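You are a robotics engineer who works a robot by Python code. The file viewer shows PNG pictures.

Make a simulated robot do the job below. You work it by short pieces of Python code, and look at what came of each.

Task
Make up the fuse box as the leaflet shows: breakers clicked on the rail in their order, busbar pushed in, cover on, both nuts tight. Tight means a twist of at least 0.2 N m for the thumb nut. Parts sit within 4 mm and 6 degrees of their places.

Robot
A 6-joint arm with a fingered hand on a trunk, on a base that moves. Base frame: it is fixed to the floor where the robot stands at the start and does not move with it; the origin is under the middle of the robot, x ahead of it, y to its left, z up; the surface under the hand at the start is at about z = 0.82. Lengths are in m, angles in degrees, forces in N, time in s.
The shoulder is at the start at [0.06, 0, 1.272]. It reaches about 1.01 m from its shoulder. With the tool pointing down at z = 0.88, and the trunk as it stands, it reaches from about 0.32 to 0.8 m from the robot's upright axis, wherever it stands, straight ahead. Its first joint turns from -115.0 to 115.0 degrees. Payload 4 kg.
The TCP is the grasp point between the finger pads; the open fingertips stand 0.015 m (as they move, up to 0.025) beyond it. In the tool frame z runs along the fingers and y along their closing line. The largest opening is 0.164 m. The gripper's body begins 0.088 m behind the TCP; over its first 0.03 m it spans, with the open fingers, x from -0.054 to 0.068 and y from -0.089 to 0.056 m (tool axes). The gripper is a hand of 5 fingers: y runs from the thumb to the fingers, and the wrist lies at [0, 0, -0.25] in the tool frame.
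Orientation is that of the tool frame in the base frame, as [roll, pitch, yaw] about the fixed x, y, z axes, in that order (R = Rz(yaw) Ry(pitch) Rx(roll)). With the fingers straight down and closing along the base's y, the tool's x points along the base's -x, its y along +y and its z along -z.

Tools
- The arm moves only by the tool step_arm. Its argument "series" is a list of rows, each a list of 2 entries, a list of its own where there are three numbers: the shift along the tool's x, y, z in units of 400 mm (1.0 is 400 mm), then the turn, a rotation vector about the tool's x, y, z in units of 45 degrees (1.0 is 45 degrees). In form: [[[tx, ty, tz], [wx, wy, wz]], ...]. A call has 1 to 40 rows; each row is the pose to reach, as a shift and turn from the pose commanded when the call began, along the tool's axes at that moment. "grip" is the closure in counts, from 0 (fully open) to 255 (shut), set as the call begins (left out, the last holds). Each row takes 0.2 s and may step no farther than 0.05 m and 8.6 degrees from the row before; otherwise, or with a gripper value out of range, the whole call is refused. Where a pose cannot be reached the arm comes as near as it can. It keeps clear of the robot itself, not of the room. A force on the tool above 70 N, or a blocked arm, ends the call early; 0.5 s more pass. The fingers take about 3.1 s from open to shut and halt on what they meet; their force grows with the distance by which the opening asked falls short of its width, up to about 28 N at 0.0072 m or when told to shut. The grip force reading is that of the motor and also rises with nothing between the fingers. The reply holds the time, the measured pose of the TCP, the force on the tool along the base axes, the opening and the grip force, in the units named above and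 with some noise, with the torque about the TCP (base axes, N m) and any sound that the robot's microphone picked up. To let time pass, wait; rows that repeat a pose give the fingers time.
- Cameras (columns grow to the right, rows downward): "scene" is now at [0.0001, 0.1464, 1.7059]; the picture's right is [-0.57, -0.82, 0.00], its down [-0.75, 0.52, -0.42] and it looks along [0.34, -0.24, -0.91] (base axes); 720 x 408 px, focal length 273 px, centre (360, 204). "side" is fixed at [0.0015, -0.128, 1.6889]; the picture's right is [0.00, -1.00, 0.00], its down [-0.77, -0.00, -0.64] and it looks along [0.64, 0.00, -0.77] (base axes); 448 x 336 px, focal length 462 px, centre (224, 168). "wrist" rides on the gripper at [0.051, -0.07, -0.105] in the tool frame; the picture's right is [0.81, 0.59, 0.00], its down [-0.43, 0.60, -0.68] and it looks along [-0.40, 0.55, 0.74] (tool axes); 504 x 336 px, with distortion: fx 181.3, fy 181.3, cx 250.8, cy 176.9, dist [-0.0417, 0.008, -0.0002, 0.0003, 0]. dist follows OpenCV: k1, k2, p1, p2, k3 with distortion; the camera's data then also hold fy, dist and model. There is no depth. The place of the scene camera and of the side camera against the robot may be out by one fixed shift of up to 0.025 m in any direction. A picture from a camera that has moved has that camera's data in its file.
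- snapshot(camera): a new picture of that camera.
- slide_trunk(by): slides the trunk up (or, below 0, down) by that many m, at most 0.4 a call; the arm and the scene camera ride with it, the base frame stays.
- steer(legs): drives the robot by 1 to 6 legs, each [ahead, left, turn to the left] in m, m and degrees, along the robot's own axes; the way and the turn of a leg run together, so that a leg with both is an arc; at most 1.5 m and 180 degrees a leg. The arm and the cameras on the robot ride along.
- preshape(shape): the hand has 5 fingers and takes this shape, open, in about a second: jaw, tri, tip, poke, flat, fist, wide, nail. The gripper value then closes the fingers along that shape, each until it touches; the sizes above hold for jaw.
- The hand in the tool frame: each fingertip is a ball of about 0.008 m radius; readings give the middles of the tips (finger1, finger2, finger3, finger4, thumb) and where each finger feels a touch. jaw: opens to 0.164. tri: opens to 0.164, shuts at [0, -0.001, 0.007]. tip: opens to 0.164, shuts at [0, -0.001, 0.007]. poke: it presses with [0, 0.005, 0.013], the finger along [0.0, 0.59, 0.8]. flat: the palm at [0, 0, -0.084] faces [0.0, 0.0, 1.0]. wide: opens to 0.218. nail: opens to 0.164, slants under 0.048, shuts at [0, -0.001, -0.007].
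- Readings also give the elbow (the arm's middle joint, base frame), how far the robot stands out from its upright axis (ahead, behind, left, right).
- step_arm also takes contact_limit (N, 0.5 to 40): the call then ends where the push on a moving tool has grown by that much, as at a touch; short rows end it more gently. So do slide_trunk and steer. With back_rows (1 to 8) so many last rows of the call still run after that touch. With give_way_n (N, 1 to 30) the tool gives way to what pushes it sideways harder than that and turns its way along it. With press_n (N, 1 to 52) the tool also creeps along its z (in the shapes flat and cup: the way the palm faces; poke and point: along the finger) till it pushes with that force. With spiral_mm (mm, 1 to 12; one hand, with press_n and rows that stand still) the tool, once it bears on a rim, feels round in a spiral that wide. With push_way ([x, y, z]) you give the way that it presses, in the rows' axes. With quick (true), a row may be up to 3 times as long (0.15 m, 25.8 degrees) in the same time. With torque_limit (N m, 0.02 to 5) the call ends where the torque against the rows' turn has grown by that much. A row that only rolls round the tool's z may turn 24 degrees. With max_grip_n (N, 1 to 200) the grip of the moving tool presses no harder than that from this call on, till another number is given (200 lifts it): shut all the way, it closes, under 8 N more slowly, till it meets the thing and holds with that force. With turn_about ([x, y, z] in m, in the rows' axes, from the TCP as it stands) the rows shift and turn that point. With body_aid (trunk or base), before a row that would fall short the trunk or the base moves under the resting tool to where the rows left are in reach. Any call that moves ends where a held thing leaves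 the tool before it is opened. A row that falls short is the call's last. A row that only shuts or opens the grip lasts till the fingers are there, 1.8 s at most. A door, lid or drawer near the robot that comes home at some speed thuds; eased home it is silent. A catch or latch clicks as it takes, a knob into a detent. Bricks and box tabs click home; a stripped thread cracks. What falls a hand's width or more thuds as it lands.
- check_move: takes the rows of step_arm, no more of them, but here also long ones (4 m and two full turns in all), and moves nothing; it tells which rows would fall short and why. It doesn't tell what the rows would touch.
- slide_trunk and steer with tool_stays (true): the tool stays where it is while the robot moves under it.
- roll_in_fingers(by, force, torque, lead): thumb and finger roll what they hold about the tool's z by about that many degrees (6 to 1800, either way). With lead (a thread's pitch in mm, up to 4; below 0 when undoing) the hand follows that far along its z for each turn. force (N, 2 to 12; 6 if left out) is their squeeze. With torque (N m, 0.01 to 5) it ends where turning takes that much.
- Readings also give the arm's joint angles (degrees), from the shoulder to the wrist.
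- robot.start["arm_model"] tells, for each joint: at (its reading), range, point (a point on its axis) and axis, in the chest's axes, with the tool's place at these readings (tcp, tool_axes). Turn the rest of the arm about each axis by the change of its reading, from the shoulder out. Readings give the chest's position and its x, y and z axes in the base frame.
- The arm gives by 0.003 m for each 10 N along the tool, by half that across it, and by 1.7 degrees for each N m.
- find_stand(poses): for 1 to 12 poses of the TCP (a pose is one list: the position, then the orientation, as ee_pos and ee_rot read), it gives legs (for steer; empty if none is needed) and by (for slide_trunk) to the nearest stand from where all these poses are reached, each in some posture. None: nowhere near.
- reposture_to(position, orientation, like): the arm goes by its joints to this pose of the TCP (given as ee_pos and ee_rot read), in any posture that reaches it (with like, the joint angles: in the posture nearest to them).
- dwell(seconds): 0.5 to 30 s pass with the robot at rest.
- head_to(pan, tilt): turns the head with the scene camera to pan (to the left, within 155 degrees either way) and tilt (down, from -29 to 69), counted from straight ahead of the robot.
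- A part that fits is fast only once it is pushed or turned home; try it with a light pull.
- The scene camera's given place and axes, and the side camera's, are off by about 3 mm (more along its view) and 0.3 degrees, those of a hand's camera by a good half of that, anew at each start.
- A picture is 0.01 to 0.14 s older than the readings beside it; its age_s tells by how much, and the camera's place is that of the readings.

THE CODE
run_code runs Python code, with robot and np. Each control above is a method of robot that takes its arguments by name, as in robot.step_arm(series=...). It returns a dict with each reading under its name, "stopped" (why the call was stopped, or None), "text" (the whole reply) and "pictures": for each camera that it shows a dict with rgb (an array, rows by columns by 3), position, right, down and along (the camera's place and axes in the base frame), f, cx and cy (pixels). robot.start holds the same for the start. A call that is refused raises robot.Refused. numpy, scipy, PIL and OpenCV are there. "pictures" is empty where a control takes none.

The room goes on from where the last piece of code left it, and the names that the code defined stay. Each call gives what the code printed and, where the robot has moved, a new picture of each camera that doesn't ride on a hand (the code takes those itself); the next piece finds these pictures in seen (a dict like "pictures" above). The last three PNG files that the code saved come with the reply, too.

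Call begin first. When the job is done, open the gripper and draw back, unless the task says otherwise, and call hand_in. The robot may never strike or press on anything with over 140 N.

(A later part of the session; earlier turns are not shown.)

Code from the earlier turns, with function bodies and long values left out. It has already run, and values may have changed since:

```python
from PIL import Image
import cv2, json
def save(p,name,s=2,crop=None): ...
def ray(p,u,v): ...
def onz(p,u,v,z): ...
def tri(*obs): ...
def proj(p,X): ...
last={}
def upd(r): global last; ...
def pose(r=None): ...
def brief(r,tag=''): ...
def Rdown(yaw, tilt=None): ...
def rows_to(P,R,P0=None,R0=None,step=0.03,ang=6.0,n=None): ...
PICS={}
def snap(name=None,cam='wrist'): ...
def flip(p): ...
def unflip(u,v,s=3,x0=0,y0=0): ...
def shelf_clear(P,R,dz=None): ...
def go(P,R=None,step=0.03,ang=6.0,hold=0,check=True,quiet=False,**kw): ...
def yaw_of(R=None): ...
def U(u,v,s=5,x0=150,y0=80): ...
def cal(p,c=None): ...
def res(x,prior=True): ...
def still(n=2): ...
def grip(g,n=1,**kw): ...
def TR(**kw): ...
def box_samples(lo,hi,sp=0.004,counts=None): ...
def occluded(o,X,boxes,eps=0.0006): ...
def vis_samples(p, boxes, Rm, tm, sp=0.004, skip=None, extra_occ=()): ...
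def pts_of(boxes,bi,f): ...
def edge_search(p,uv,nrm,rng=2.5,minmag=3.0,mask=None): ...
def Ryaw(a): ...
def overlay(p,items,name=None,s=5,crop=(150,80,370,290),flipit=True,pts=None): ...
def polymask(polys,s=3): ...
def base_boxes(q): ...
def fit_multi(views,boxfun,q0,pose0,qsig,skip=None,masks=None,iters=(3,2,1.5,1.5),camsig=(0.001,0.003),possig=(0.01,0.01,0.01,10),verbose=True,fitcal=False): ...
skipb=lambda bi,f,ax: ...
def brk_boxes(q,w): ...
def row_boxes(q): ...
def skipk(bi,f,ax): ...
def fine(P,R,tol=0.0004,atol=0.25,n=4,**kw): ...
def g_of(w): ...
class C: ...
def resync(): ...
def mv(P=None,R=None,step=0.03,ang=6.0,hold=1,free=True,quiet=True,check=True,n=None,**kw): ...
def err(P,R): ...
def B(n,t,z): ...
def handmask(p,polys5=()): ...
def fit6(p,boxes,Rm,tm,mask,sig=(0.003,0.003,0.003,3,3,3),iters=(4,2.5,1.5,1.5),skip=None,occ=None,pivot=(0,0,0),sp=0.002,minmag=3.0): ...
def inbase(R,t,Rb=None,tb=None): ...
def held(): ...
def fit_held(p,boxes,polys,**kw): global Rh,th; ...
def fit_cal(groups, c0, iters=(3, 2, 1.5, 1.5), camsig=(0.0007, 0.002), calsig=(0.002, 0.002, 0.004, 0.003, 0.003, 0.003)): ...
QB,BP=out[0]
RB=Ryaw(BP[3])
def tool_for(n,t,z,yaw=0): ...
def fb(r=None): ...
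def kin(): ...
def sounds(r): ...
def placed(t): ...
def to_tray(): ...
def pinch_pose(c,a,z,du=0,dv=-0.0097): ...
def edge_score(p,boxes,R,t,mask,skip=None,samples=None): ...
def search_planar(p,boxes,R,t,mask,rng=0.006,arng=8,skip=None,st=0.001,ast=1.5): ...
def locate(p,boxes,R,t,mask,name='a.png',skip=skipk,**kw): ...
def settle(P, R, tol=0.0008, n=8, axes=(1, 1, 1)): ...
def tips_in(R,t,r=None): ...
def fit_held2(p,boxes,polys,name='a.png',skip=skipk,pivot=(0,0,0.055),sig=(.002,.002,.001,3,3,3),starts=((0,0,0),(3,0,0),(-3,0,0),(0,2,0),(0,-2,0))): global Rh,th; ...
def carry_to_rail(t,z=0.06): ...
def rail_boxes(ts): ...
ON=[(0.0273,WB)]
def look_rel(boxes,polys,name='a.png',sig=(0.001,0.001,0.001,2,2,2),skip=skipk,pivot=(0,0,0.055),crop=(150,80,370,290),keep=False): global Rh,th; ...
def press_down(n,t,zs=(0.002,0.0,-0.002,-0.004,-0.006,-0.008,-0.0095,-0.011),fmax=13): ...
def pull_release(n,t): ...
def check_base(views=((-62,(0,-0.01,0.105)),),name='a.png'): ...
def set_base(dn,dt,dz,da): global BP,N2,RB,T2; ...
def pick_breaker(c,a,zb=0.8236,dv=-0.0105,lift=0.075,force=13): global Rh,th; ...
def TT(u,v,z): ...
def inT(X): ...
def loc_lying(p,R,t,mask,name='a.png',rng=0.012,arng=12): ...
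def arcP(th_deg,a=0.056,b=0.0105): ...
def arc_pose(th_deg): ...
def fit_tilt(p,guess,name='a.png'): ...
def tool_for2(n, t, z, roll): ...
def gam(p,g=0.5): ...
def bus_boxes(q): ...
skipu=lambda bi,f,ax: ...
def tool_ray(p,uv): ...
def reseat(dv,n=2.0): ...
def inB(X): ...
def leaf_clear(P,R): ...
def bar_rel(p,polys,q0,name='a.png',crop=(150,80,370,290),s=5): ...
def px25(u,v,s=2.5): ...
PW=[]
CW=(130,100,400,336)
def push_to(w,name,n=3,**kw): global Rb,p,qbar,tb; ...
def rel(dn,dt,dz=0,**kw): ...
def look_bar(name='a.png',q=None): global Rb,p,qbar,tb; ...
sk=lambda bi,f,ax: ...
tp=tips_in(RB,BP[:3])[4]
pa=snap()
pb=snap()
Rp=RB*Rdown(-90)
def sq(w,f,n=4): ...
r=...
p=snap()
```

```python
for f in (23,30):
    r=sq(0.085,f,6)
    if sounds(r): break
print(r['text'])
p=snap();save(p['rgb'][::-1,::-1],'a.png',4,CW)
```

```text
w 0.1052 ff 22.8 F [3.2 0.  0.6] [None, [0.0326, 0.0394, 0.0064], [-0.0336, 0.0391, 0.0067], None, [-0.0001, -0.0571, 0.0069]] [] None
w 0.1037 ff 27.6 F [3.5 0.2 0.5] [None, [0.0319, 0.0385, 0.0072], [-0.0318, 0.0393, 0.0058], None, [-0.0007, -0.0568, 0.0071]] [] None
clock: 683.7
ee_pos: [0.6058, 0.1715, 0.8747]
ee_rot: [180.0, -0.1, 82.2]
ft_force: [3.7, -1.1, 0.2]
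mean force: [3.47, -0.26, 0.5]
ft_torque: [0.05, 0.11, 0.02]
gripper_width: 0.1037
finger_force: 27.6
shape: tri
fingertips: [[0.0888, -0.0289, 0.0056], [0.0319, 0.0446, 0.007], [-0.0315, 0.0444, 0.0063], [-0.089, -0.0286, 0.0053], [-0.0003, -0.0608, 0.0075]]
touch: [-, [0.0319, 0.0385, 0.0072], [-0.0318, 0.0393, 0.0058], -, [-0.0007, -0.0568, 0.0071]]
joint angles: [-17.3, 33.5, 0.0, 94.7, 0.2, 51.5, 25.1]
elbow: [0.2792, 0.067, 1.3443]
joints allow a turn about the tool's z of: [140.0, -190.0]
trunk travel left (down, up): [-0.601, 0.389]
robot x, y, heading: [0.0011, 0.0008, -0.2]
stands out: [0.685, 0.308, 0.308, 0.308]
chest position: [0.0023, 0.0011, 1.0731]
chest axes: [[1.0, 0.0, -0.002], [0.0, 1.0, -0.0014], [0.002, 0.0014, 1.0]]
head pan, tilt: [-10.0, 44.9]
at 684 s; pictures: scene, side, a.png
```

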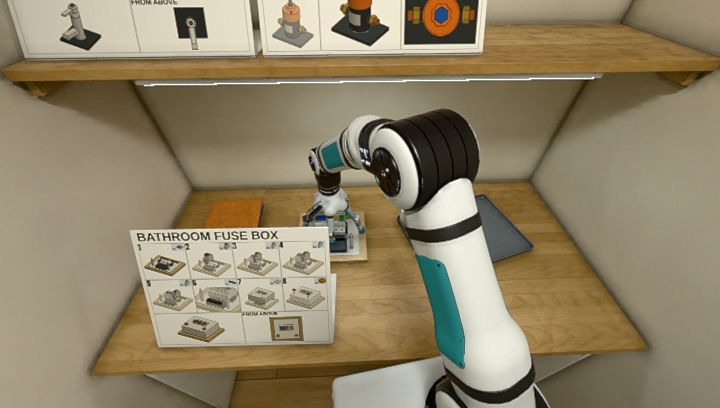

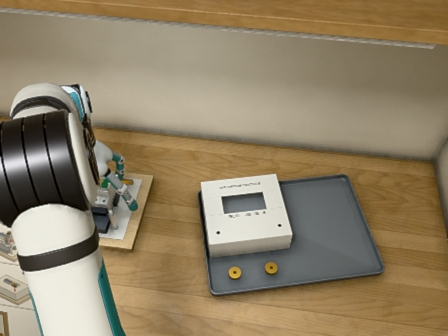

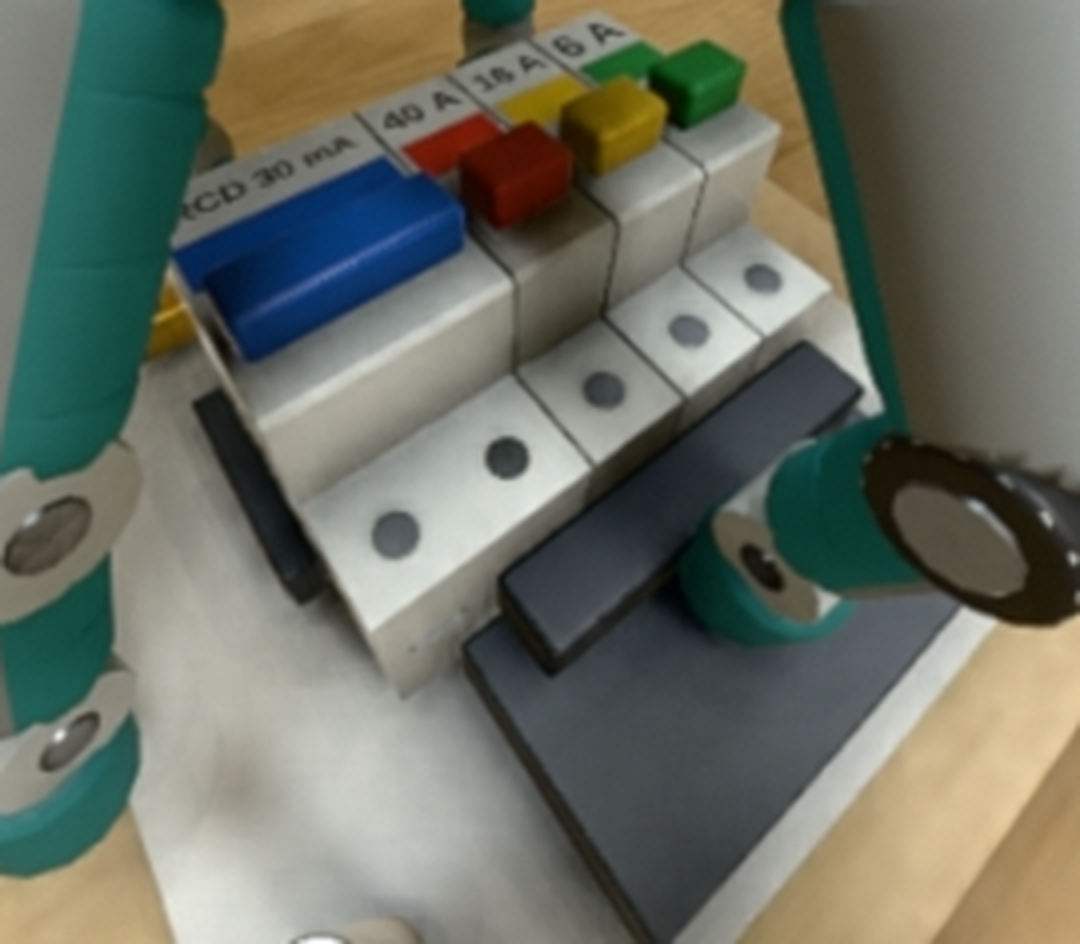

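```python
sq(0.135,5,3)
def top_on(t=-9,n=-51.5):
    tp=tips_in(RB,BP[:3])[4]
    if tp[2]<35: rel(0,0,37-tp[2],step=0.003,hold=1)
    tp=tips_in(RB,BP[:3])[4]
    rel(n-tp[0],t-tp[1],0,step=0.003,hold=3)
    r=upd(robot.step_arm(series=still(9),press_n=4));resync();print(tips_in(RB,BP[:3])[4],fb(last),last.get('touch'))
top_on(n=-50.5)
pa=snap();save(pa['rgb'][::-1,::-1],'a.png',5,(200,130,420,336))
for i in range(3):
    r=rel(-1.3,0,0,step=0.0005,hold=3,free=False);print(tips_in(RB,BP[:3])[4],fb(last),last.get('touch'),sounds(r))
pb=snap();save(pb['rgb'][::-1,::-1],'b.png',5,(200,130,420,336))
```

```text
w 0.1366 ff 0.1 F [ 1.1 -0.2  0.6] None [] None
[-49.2 -10.1  34.9] [ 0.1 -0.2  3.1] [None, None, None, None, [-0.0016, -0.0813, 0.0142]]
[-51.5 -10.9  34.6] [0.3 0.4 3.6] [None, None, None, None, [-0.0015, -0.0789, 0.0138]] []
[-50.7 -11.1  34.7] [0.9 0.2 3.3] [None, None, None, None, [-0.0003, -0.0795, 0.0138]] []
[-53.9 -10.6  33.7] [ 0.6 -0.2  2.4] [None, None, None, None, [-0.0006, -0.0759, 0.0126]] []
at 698 s; pictures: scene, side, a.png, b.png
```

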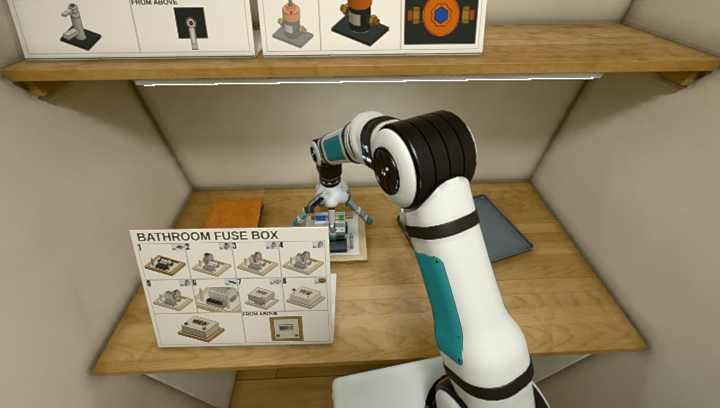

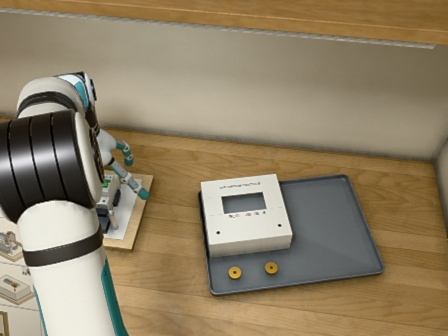

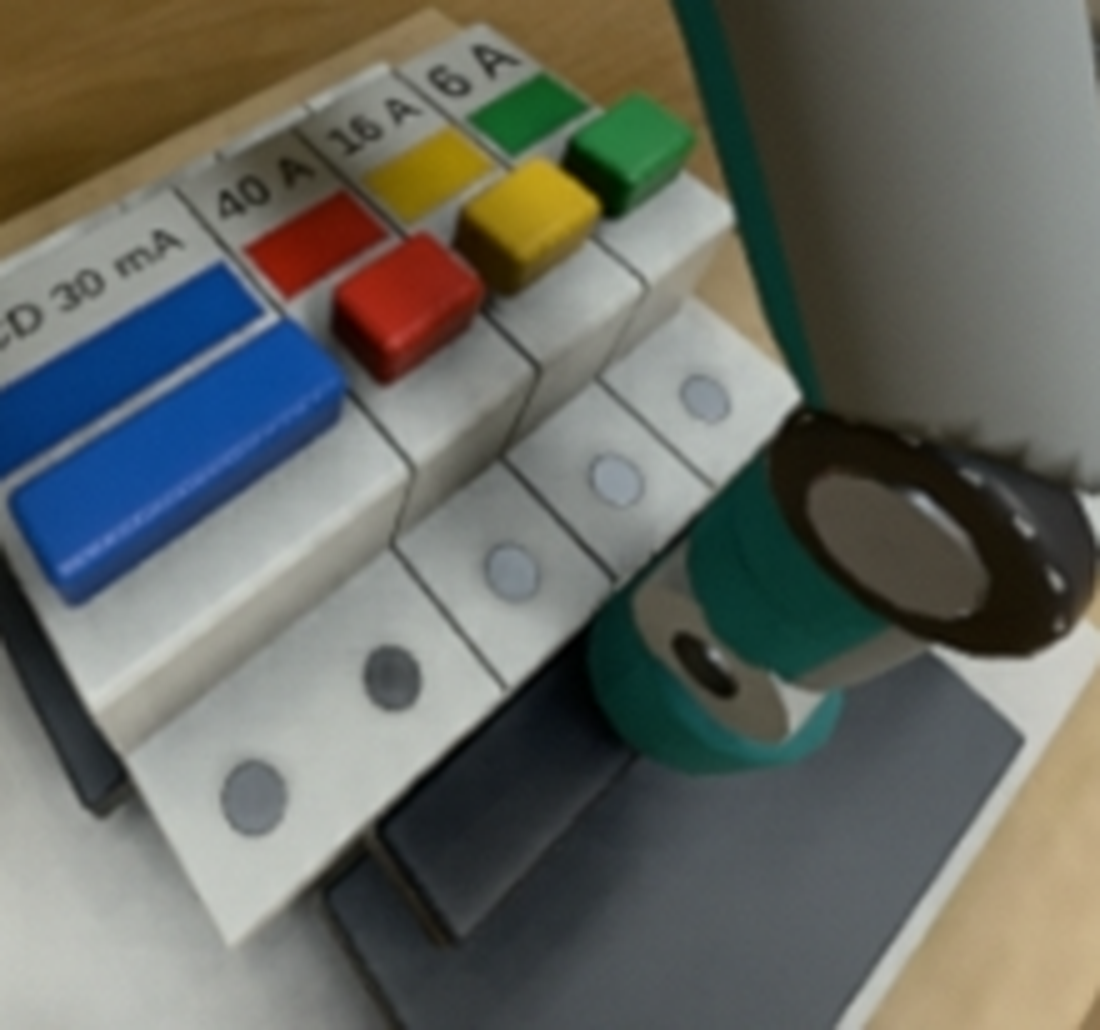

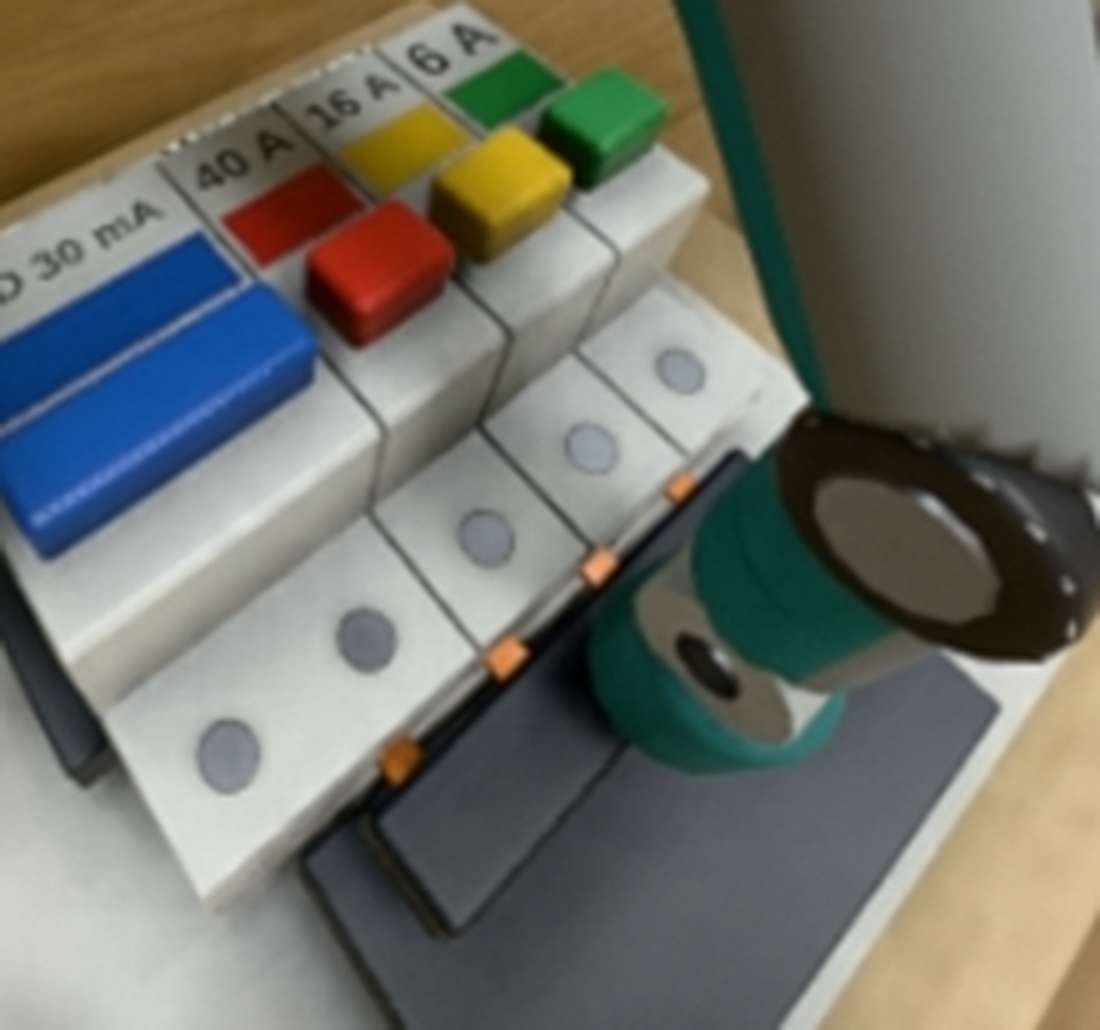

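```python
print([(k,None if v is None else v['rgb'].shape) for k,v in PICS.items()])
import os;print(os.listdir('.'))
```

```text
[('l0', (336, 504, 3)), ('l1', (336, 504, 3)), ('l2', (336, 504, 3)), ('l3', (336, 504, 3)), ('l4', (336, 504, 3)), ('b0', (336, 504, 3)), ('sd', (336, 448, 3)), ('s3', (408, 720, 3)), ('back', (336, 504, 3)), ('s4', (408, 720, 3)), ('b1', (336, 504, 3)), ('b2', (336, 504, 3)), ('b3', (336, 504, 3)), ('b4', (336, 504, 3)), ('b5', (336, 504, 3)), ('b6', (336, 504, 3)), ('b7', (336, 504, 3)), ('t0', (336, 504, 3)), ('t1', (336, 504, 3)), ('t2', (336, 504, 3)), ('sh_tri', (336, 504, 3)), ('sh_tip', (336, 504, 3)), ('sh_nail', (336, 504, 3)), ('h1', (336, 504, 3)), ('h2', (336, 504, 3)), ('h3', (336, 504, 3)), ('h4', (336, 504, 3)), ('h5', (336, 504, 3)), ('st', None), ('v1', (336, 504, 3)), ('r1', (336, 504, 3)), ('r2', (336, 504, 3)), ('r3', (336, 504, 3)), ('r4', (336, 504, 3)), ('r5', (336, 504, 3)), ('r6', (336, 504, 3)), ('g0', (336, 504, 3)), ('g1', (336, 504, 3)), ('y0', (336, 504, 3)), ('y1', (336, 504, 3)), ('g2', (336, 504, 3)), ('g3', (336, 504, 3)), ('f0', (336, 504, 3)), ('u0', (336, 504, 3)), ('u1', (336, 504, 3)), ('w0', (336, 504, 3)), ('s0', (408, 720, 3))]
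['now.json', '.link', '.new', 'a.png', '.mark', 'c.png', '.shown', 'printed.txt', 'pics', 'b.png']
at 698 s; pictures: none, as the robot has not moved
```

```python
ims=[PICS[k]['rgb'][::-1,::-1] for k in ('l1','l2','l3','l4')]
M=np.vstack([np.hstack(ims[:2]),np.hstack(ims[2:])])
Image.fromarray(np.ascontiguousarray(M)).resize((1512,1008),Image.LANCZOS).save('a.png')
```

```text
at 698 s; pictures: a.png
```

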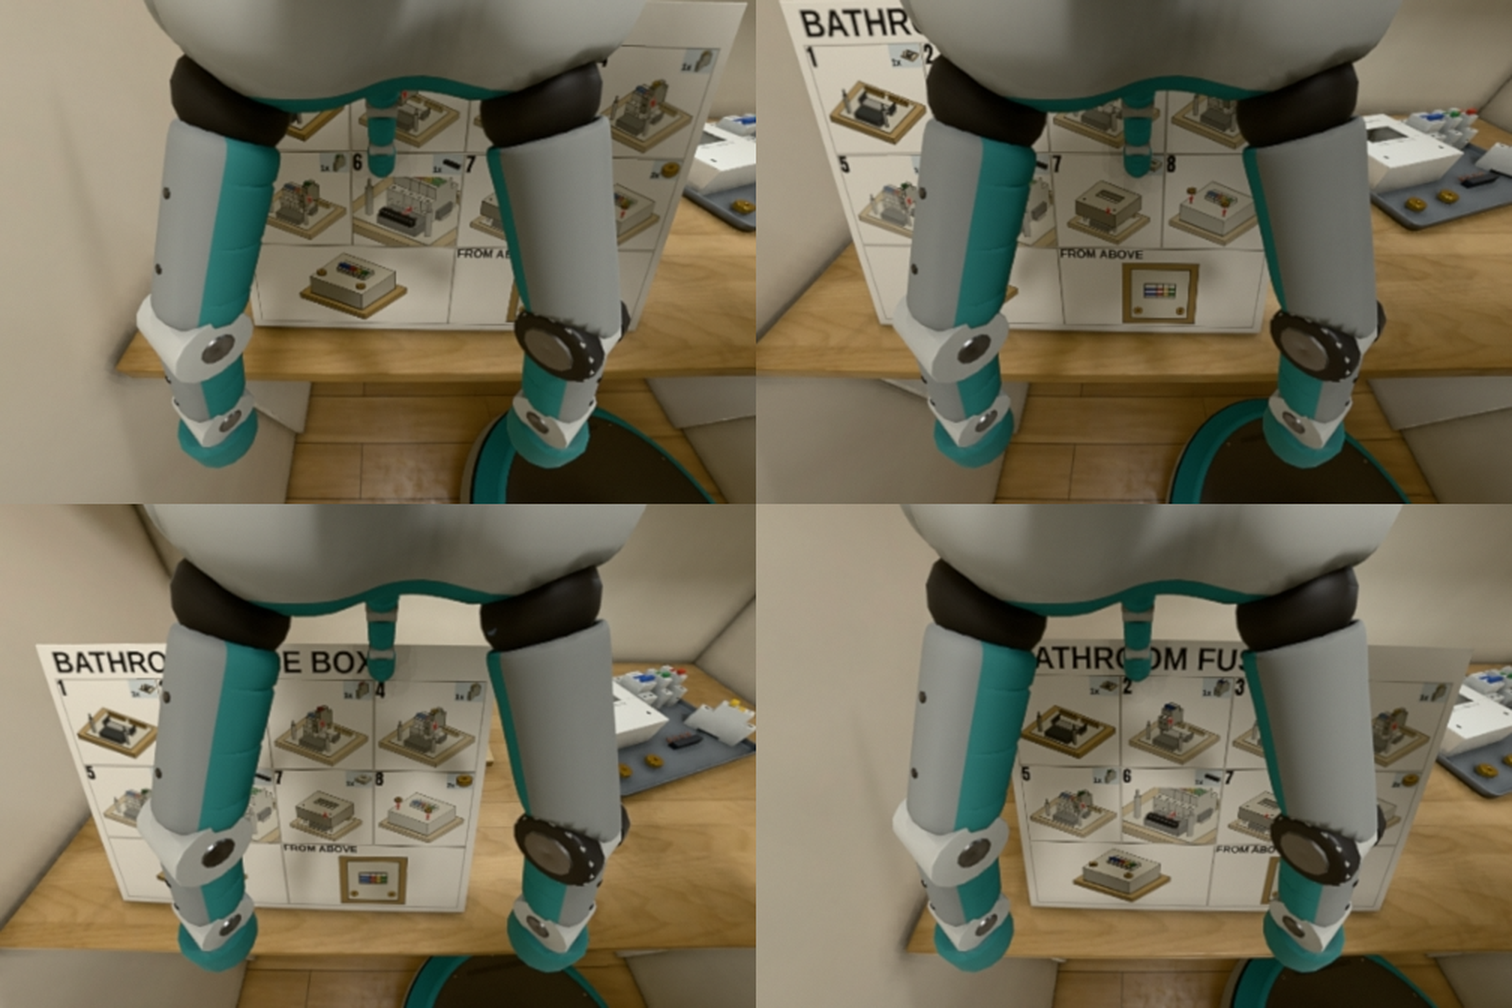

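```python
save(PICS['l1']['rgb'][::-1,::-1],'a.png',12,(228,98,312,168))
save(PICS['l2']['rgb'][::-1,::-1],'b.png',7,(195,98,345,225))
```

```text
at 698 s; pictures: a.png, b.png
```

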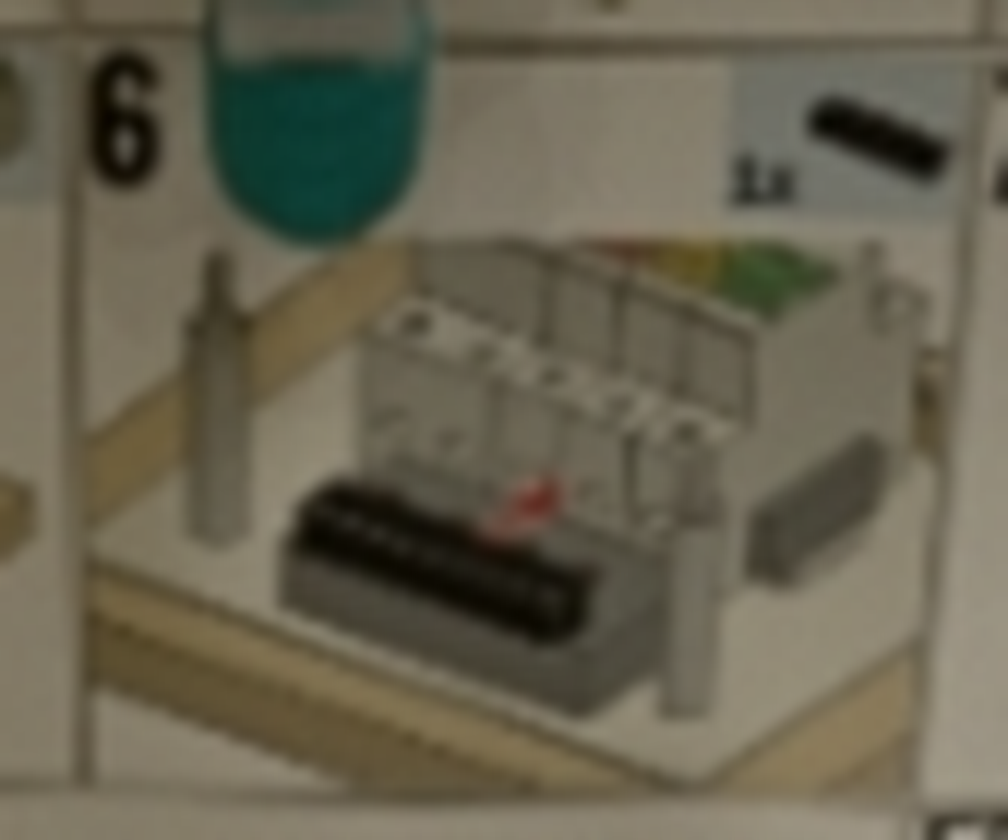

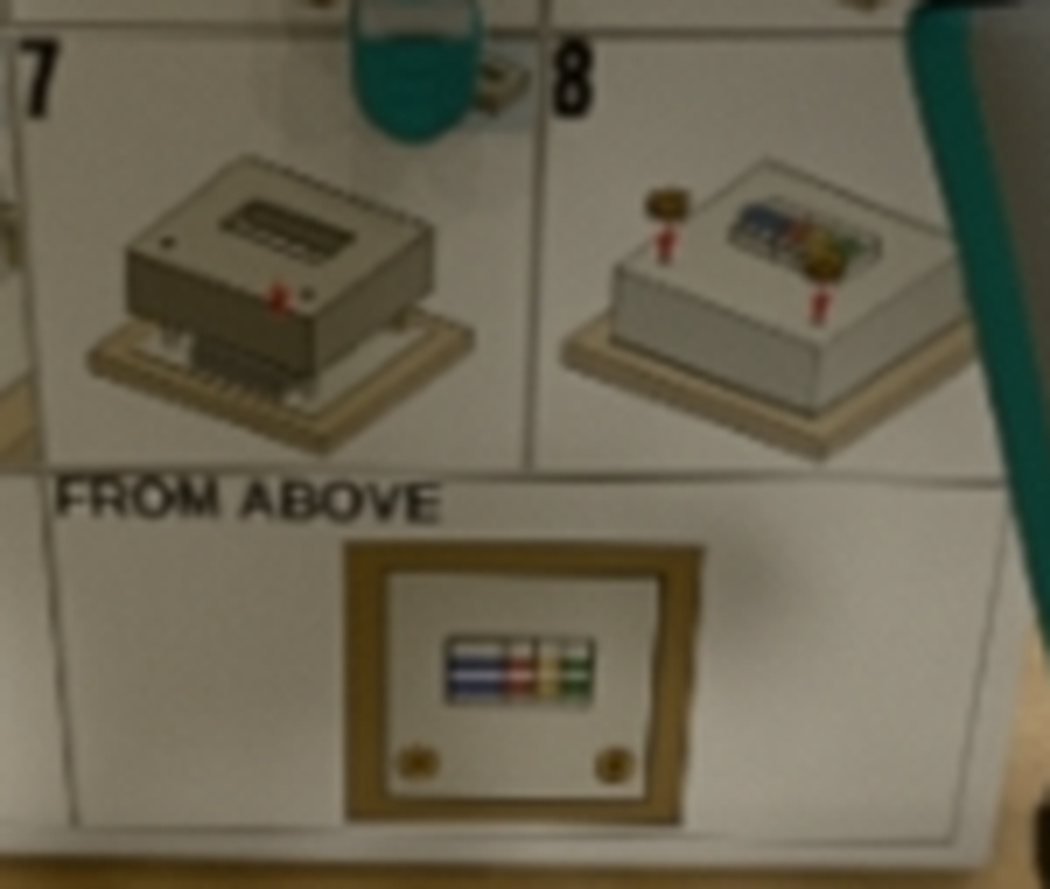

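```python
PT=[[(850,330),(1100,330),(1400,600),(1400,900),(1000,1100),(830,1050),(830,900)]]
def base_fit(p,polys=(),rng=0.003):
    m=handmask(p,polys);allb=base_boxes(QB)+rail_boxes(ON)
    sk=lambda bi,f,ax: skipb(bi,f,ax) if bi<6 else skipk(bi-6,f,ax)
    R1,t1=search_planar(p,allb,RB,BP[:3],m,skip=sk,rng=rng,arng=1)
    return fit6(p,allb,R1,t1,m,sig=(.001,.001,.001,.2,.2,.5),skip=sk,iters=(2.5,1.5,1.5))[:2]
def pins(p):
    Rb,tb=base_fit(p);im=p['rgb'].astype(float);r_,g_,b_=im[...,0],im[...,1],im[...,2]
    m=((r_>g_*1.3)&(r_>b_*1.7)&(r_>70)&(g_>r_*0.35)).astype(np.uint8)
    n,lab,st,cen=cv2.connectedComponentsWithStats(m);o=[];c=cal(p)
    for i in range(1,n):
        if st[i,4]<6: continue
        X=Rb.inv().apply(onz(c,*cen[i],tb[2]+0.019)-tb)*1000
        if -62<X[0]<-36 and -50<X[1]<35: o.append(np.round(X[:2],1).tolist())
    return sorted(o,key=lambda a:-a[1]),np.round(inbase(Rb,tb)[0],1)
print(pins(pb))
for i,dt in enumerate((2,2,-2,-2,-2,-2,2,2)):
    r=rel(0,dt,0,step=0.0005,hold=3,free=False);p=snap();print(dt,tips_in(RB,BP[:3])[4],fb(r),sounds(r),pins(p))
    if i in(1,5): save(p['rgb'][::-1,::-1],'ab'[i>1]+'.png',5,(200,130,420,336))
```

```text
([[-42.6, 19.2], [-42.5, 1.1], [-42.2, -16.7], [-42.1, -34.6]], array([ 0.6, -1.5, -0.4]))
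2 [-53.3  -8.9  33.6] [ 0.1 -0.6  1.5] [] ([[-42.7, 20.1], [-42.5, 1.9], [-42.5, -15.7], [-42.5, -33.8]], array([ 0.5, -1. , -1.1]))
2 [-53.3  -6.6  33.5] [ 0.3 -1.3  2.3] [] ([[-42.1, 20.2], [-42.2, 2.3], [-42.2, -15.7], [-42.5, -33.7]], array([ 0.5, -1.2,  1. ]))
-2 [-52.6  -7.6  33.2] [0.1 0.4 2.4] [] ([[-42.2, 20.4], [-42.1, 2.1], [-42.3, -15.6], [-42.4, -33.5]], array([ 1.3, -0.7,  0. ]))
-2 [-51.6  -9.1  33.3] [-0.2  0.2  1.2] [] ([[-42.0, 18.5], [-41.9, 0.5], [-41.9, -17.5], [-42.2, -35.2]], array([ 0.2, -0.5,  0.3]))
-2 [-52.1 -11.3  33.4] [-0.3  1.   2.2] [] ([[-42.3, 16.3], [-42.3, -1.9], [-42.2, -19.6], [-42.4, -37.4]], array([ 1.8, -2.5, -0.2]))
-2 [-51.8 -15.   34.6] [-0.3  1.1  1.4] [] ([[-42.3, 16.4], [-42.2, -1.8], [-42.1, -19.7], [-42.2, -37.5]], array([ 1.1, -0.4,  0.3]))
2 [-51.4 -12.9  32.3] [-0.2 -0.4  3.1] [] ([[-42.2, 16.2], [-42.2, -1.7], [-42.1, -19.7], [-42.7, -37.7]], array([ 1.7, -0.2,  0.1]))
2 [-52.7 -11.8  33. ] [ 0.1 -0.9  2.6] [] ([[-42.5, 18.7], [-42.3, 0.5], [-42.4, -17.3], [-42.3, -35.0]], array([ 0.6, -0.7, -0.1]))
at 712 s; pictures: scene, side, a.png, b.png
```

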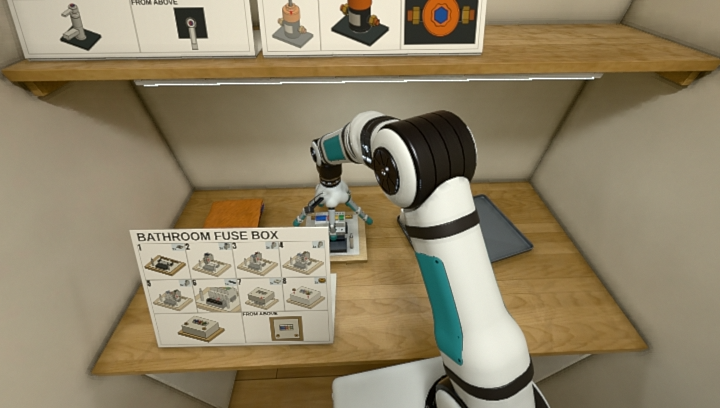

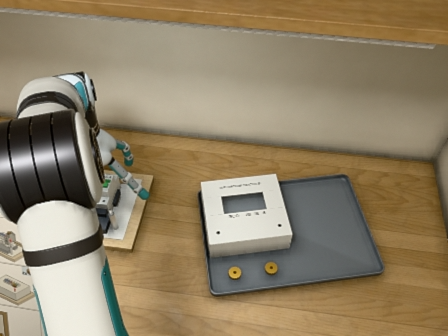

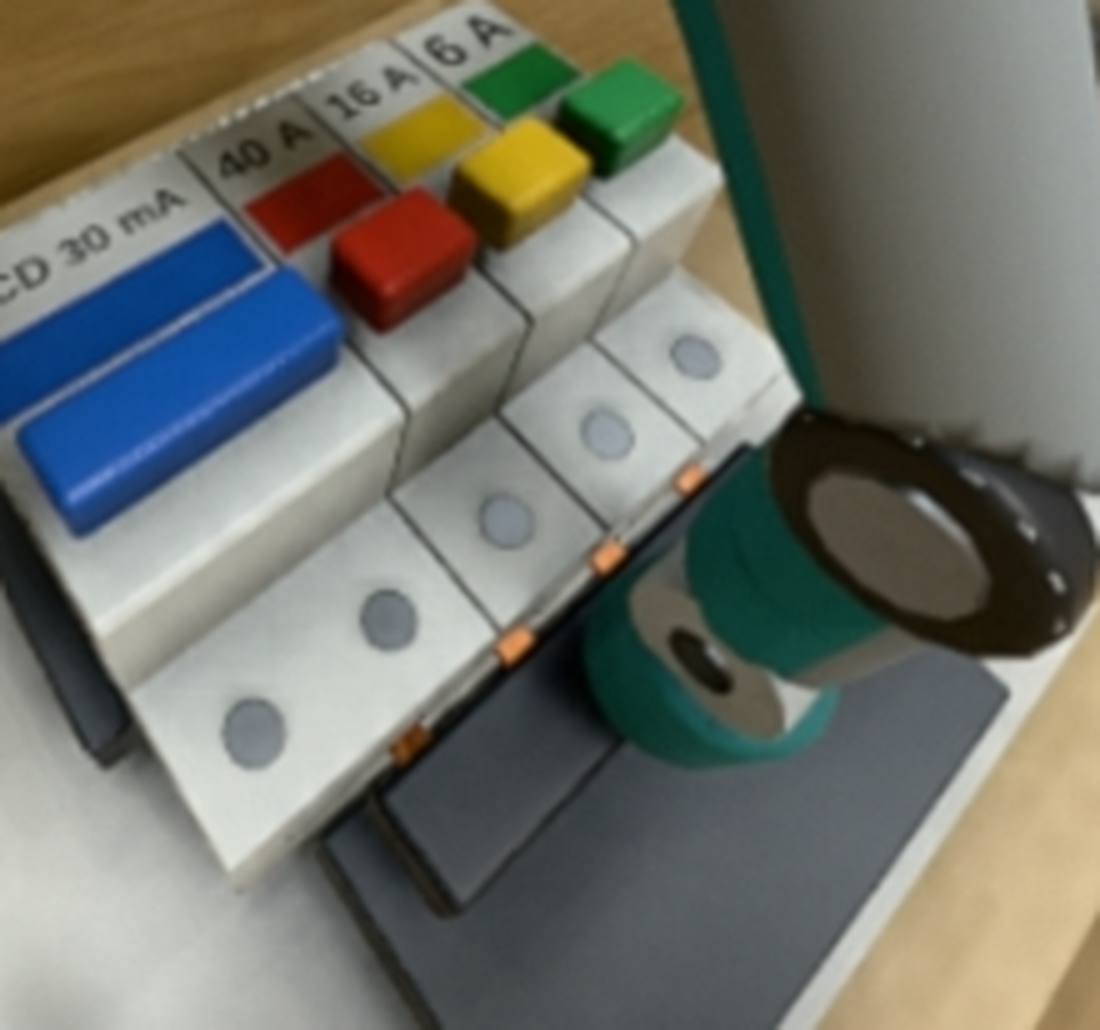

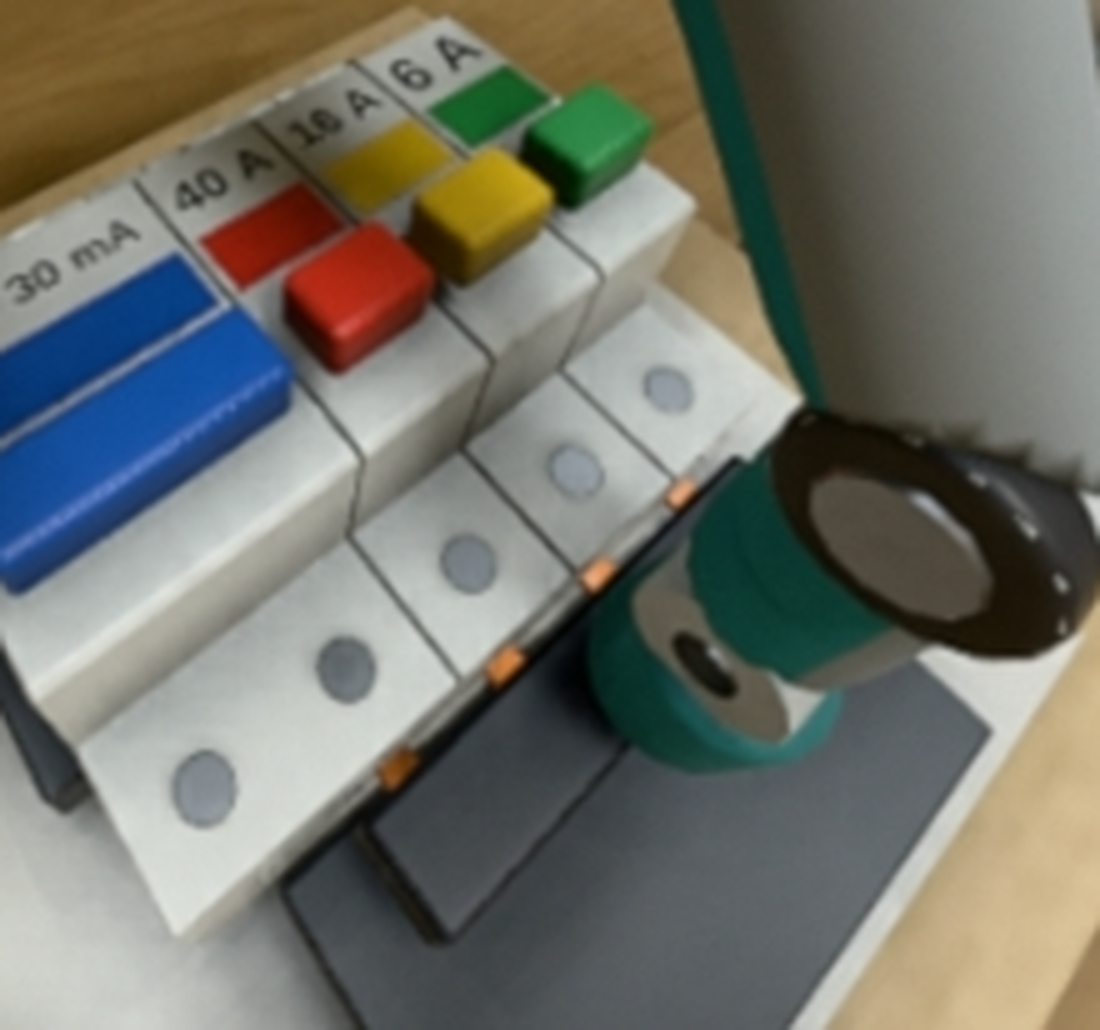

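```python
r=rel(2.5,-0.3,0,step=0.0005,hold=2,free=False);print(tips_in(RB,BP[:3])[4],fb(last),sounds(r))
rel(0,0,6,step=0.002,hold=1,free=False)
mv(B(0.005,-0.009,0.046),Rp,step=0.004,hold=1)
mv(B(0.005,-0.009,0.028),Rp,step=0.003,hold=2)
print(tips_in(RB,BP[:3])[4],fb(last))
r=rel(7,0,0,step=0.002,hold=1)
r=rel(9,0,0,step=0.0005,hold=2,contact_limit=6,free=False)
r=upd(robot.step_arm(series=still(5)));print(tips_in(RB,BP[:3])[4],fb(r),sounds(r))
p=snap();save(p['rgb'][::-1,::-1],'a.png',5,(200,130,420,336))
rel(-12,0,0,step=0.003,hold=1)
mv(B(0.0,-0.009,0.105),Rp,step=0.01,hold=3)
p=snap();Rb,tb=base_fit(p);print(inbase(Rb,tb))
qbar,Rb,tb=bar_rel(p,PW,[-41,-9,0],'b.png',crop=(170,140,380,320),s=5)
```

```text
[-50.5 -10.8  33.6] [-0.1  0.2  2.1] []
[-70.2  -7.8  21. ] [-0.1 -0.3  2.9]
 ee_pos=[0.6177, 0.1658, 0.8723] ee_rot=[-179.6, 0.3, 81.8] ft_force=[-5.1, 1.5, 3.0] ft_torque=[0.06, 0.19, -0.07] gripper_width=0.1342 finger_force=0.1 STOP:stopped in row 17: the force on the tool changed by as much as was asked; the commanded pose now lies on the row's line, as far along as the tool got
    > touch: [-, -, -, -, [0.0, -0.0724, 0.0085]]
    > joints allow a turn about the tool's z of: [140.0, -190.0]
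    > stopped in row 17: the force on the tool changed by as much as was asked; the commanded pose now lies on the row's line, as far along as the tool got
[-61.4  -9.9  19.9] [-5.5  0.7  2.4] []
(array([ 1.5, -2. , -0.6]), array([-0.16,  0.06,  0.13]))
bar rel [-41.1  -9.4  11. ] [0.   0.04 0.05] | base [ 1.5 -2.  -0.6] [-0.19  0.05  0.11] 53 1409
at 729 s; pictures: scene, side, a.png, b.png
```

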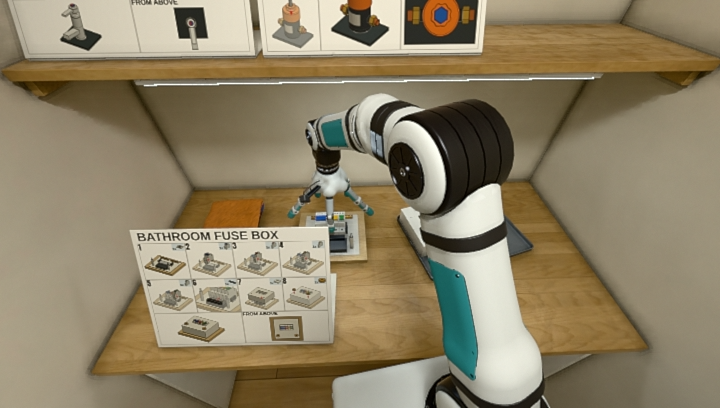

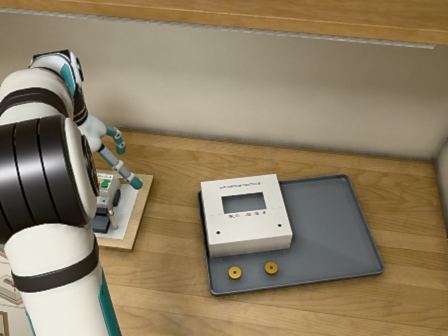

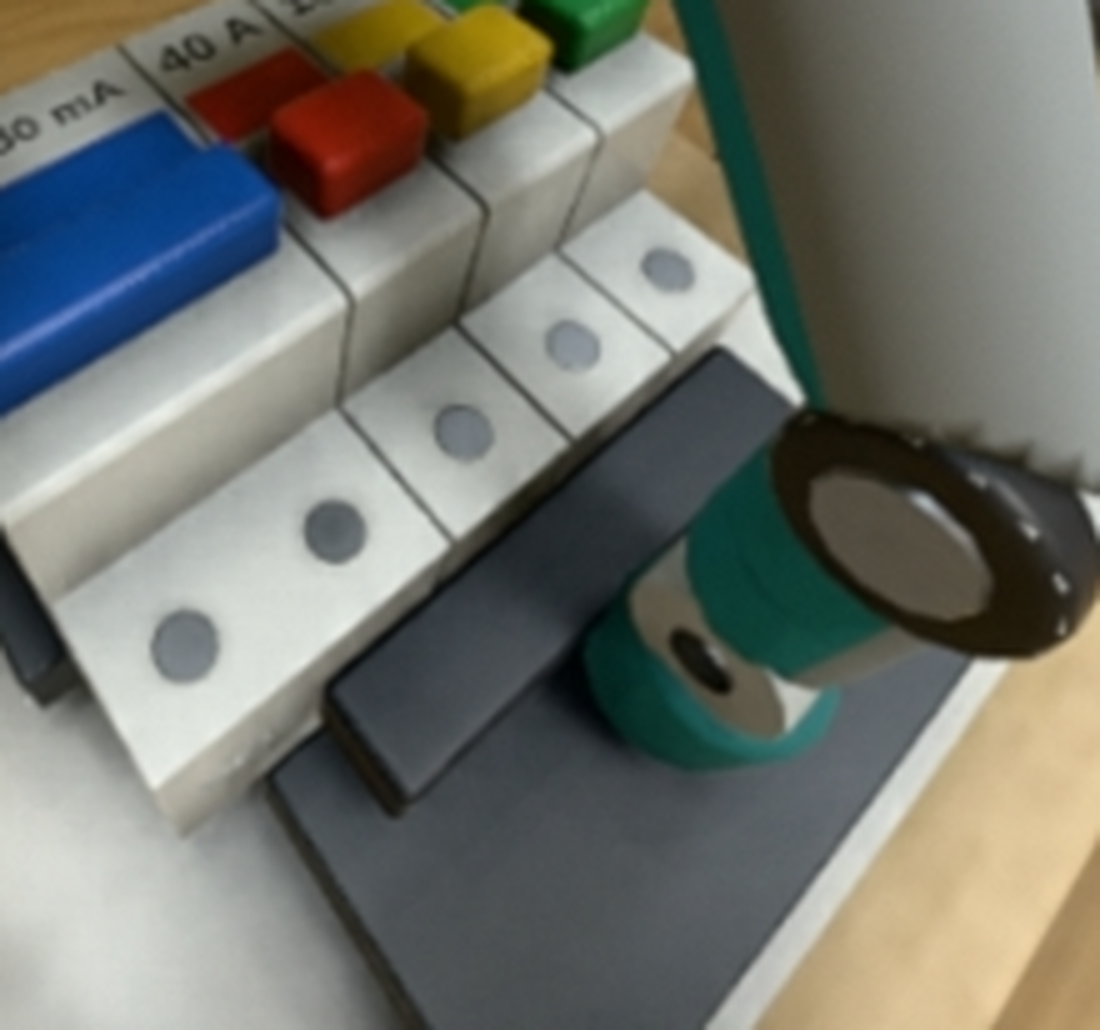

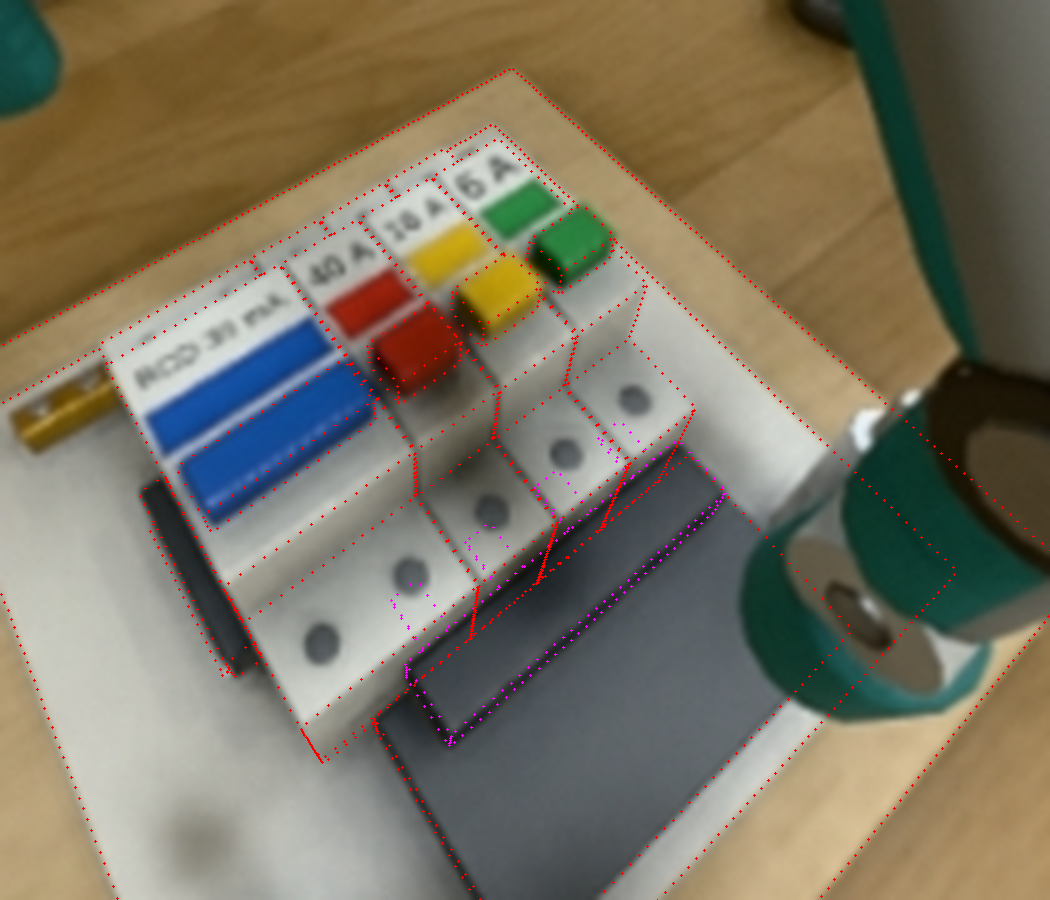

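```python
upd(robot.preshape(shape='jaw'));grip(0,1,max_grip_n=200);resync()
vs=check_base(views=((-62,(0,-0.01,0.110)),(-150,(0.0,0.0,0.115)),(20,(0.0,0.0,0.115))))
for i,v in enumerate(vs): PICS['bb%d'%i]=v[0]
M=np.hstack([v[0]['rgb'][::-1,::-1] for v in vs]);Image.fromarray(np.ascontiguousarray(M)).save('a.png')
```

```text
base [ 0.  -1.6  0.4] [ 0.04  0.07 -0.03]
base [ 0.7 -0.1  0.2] [ 0.15 -0.06 -0.13]
base [ 0.5  0.1 -0. ] [-0.38 -0.02  0.05]
at 742 s; pictures: scene, side, b.png, c.png, a.png
```

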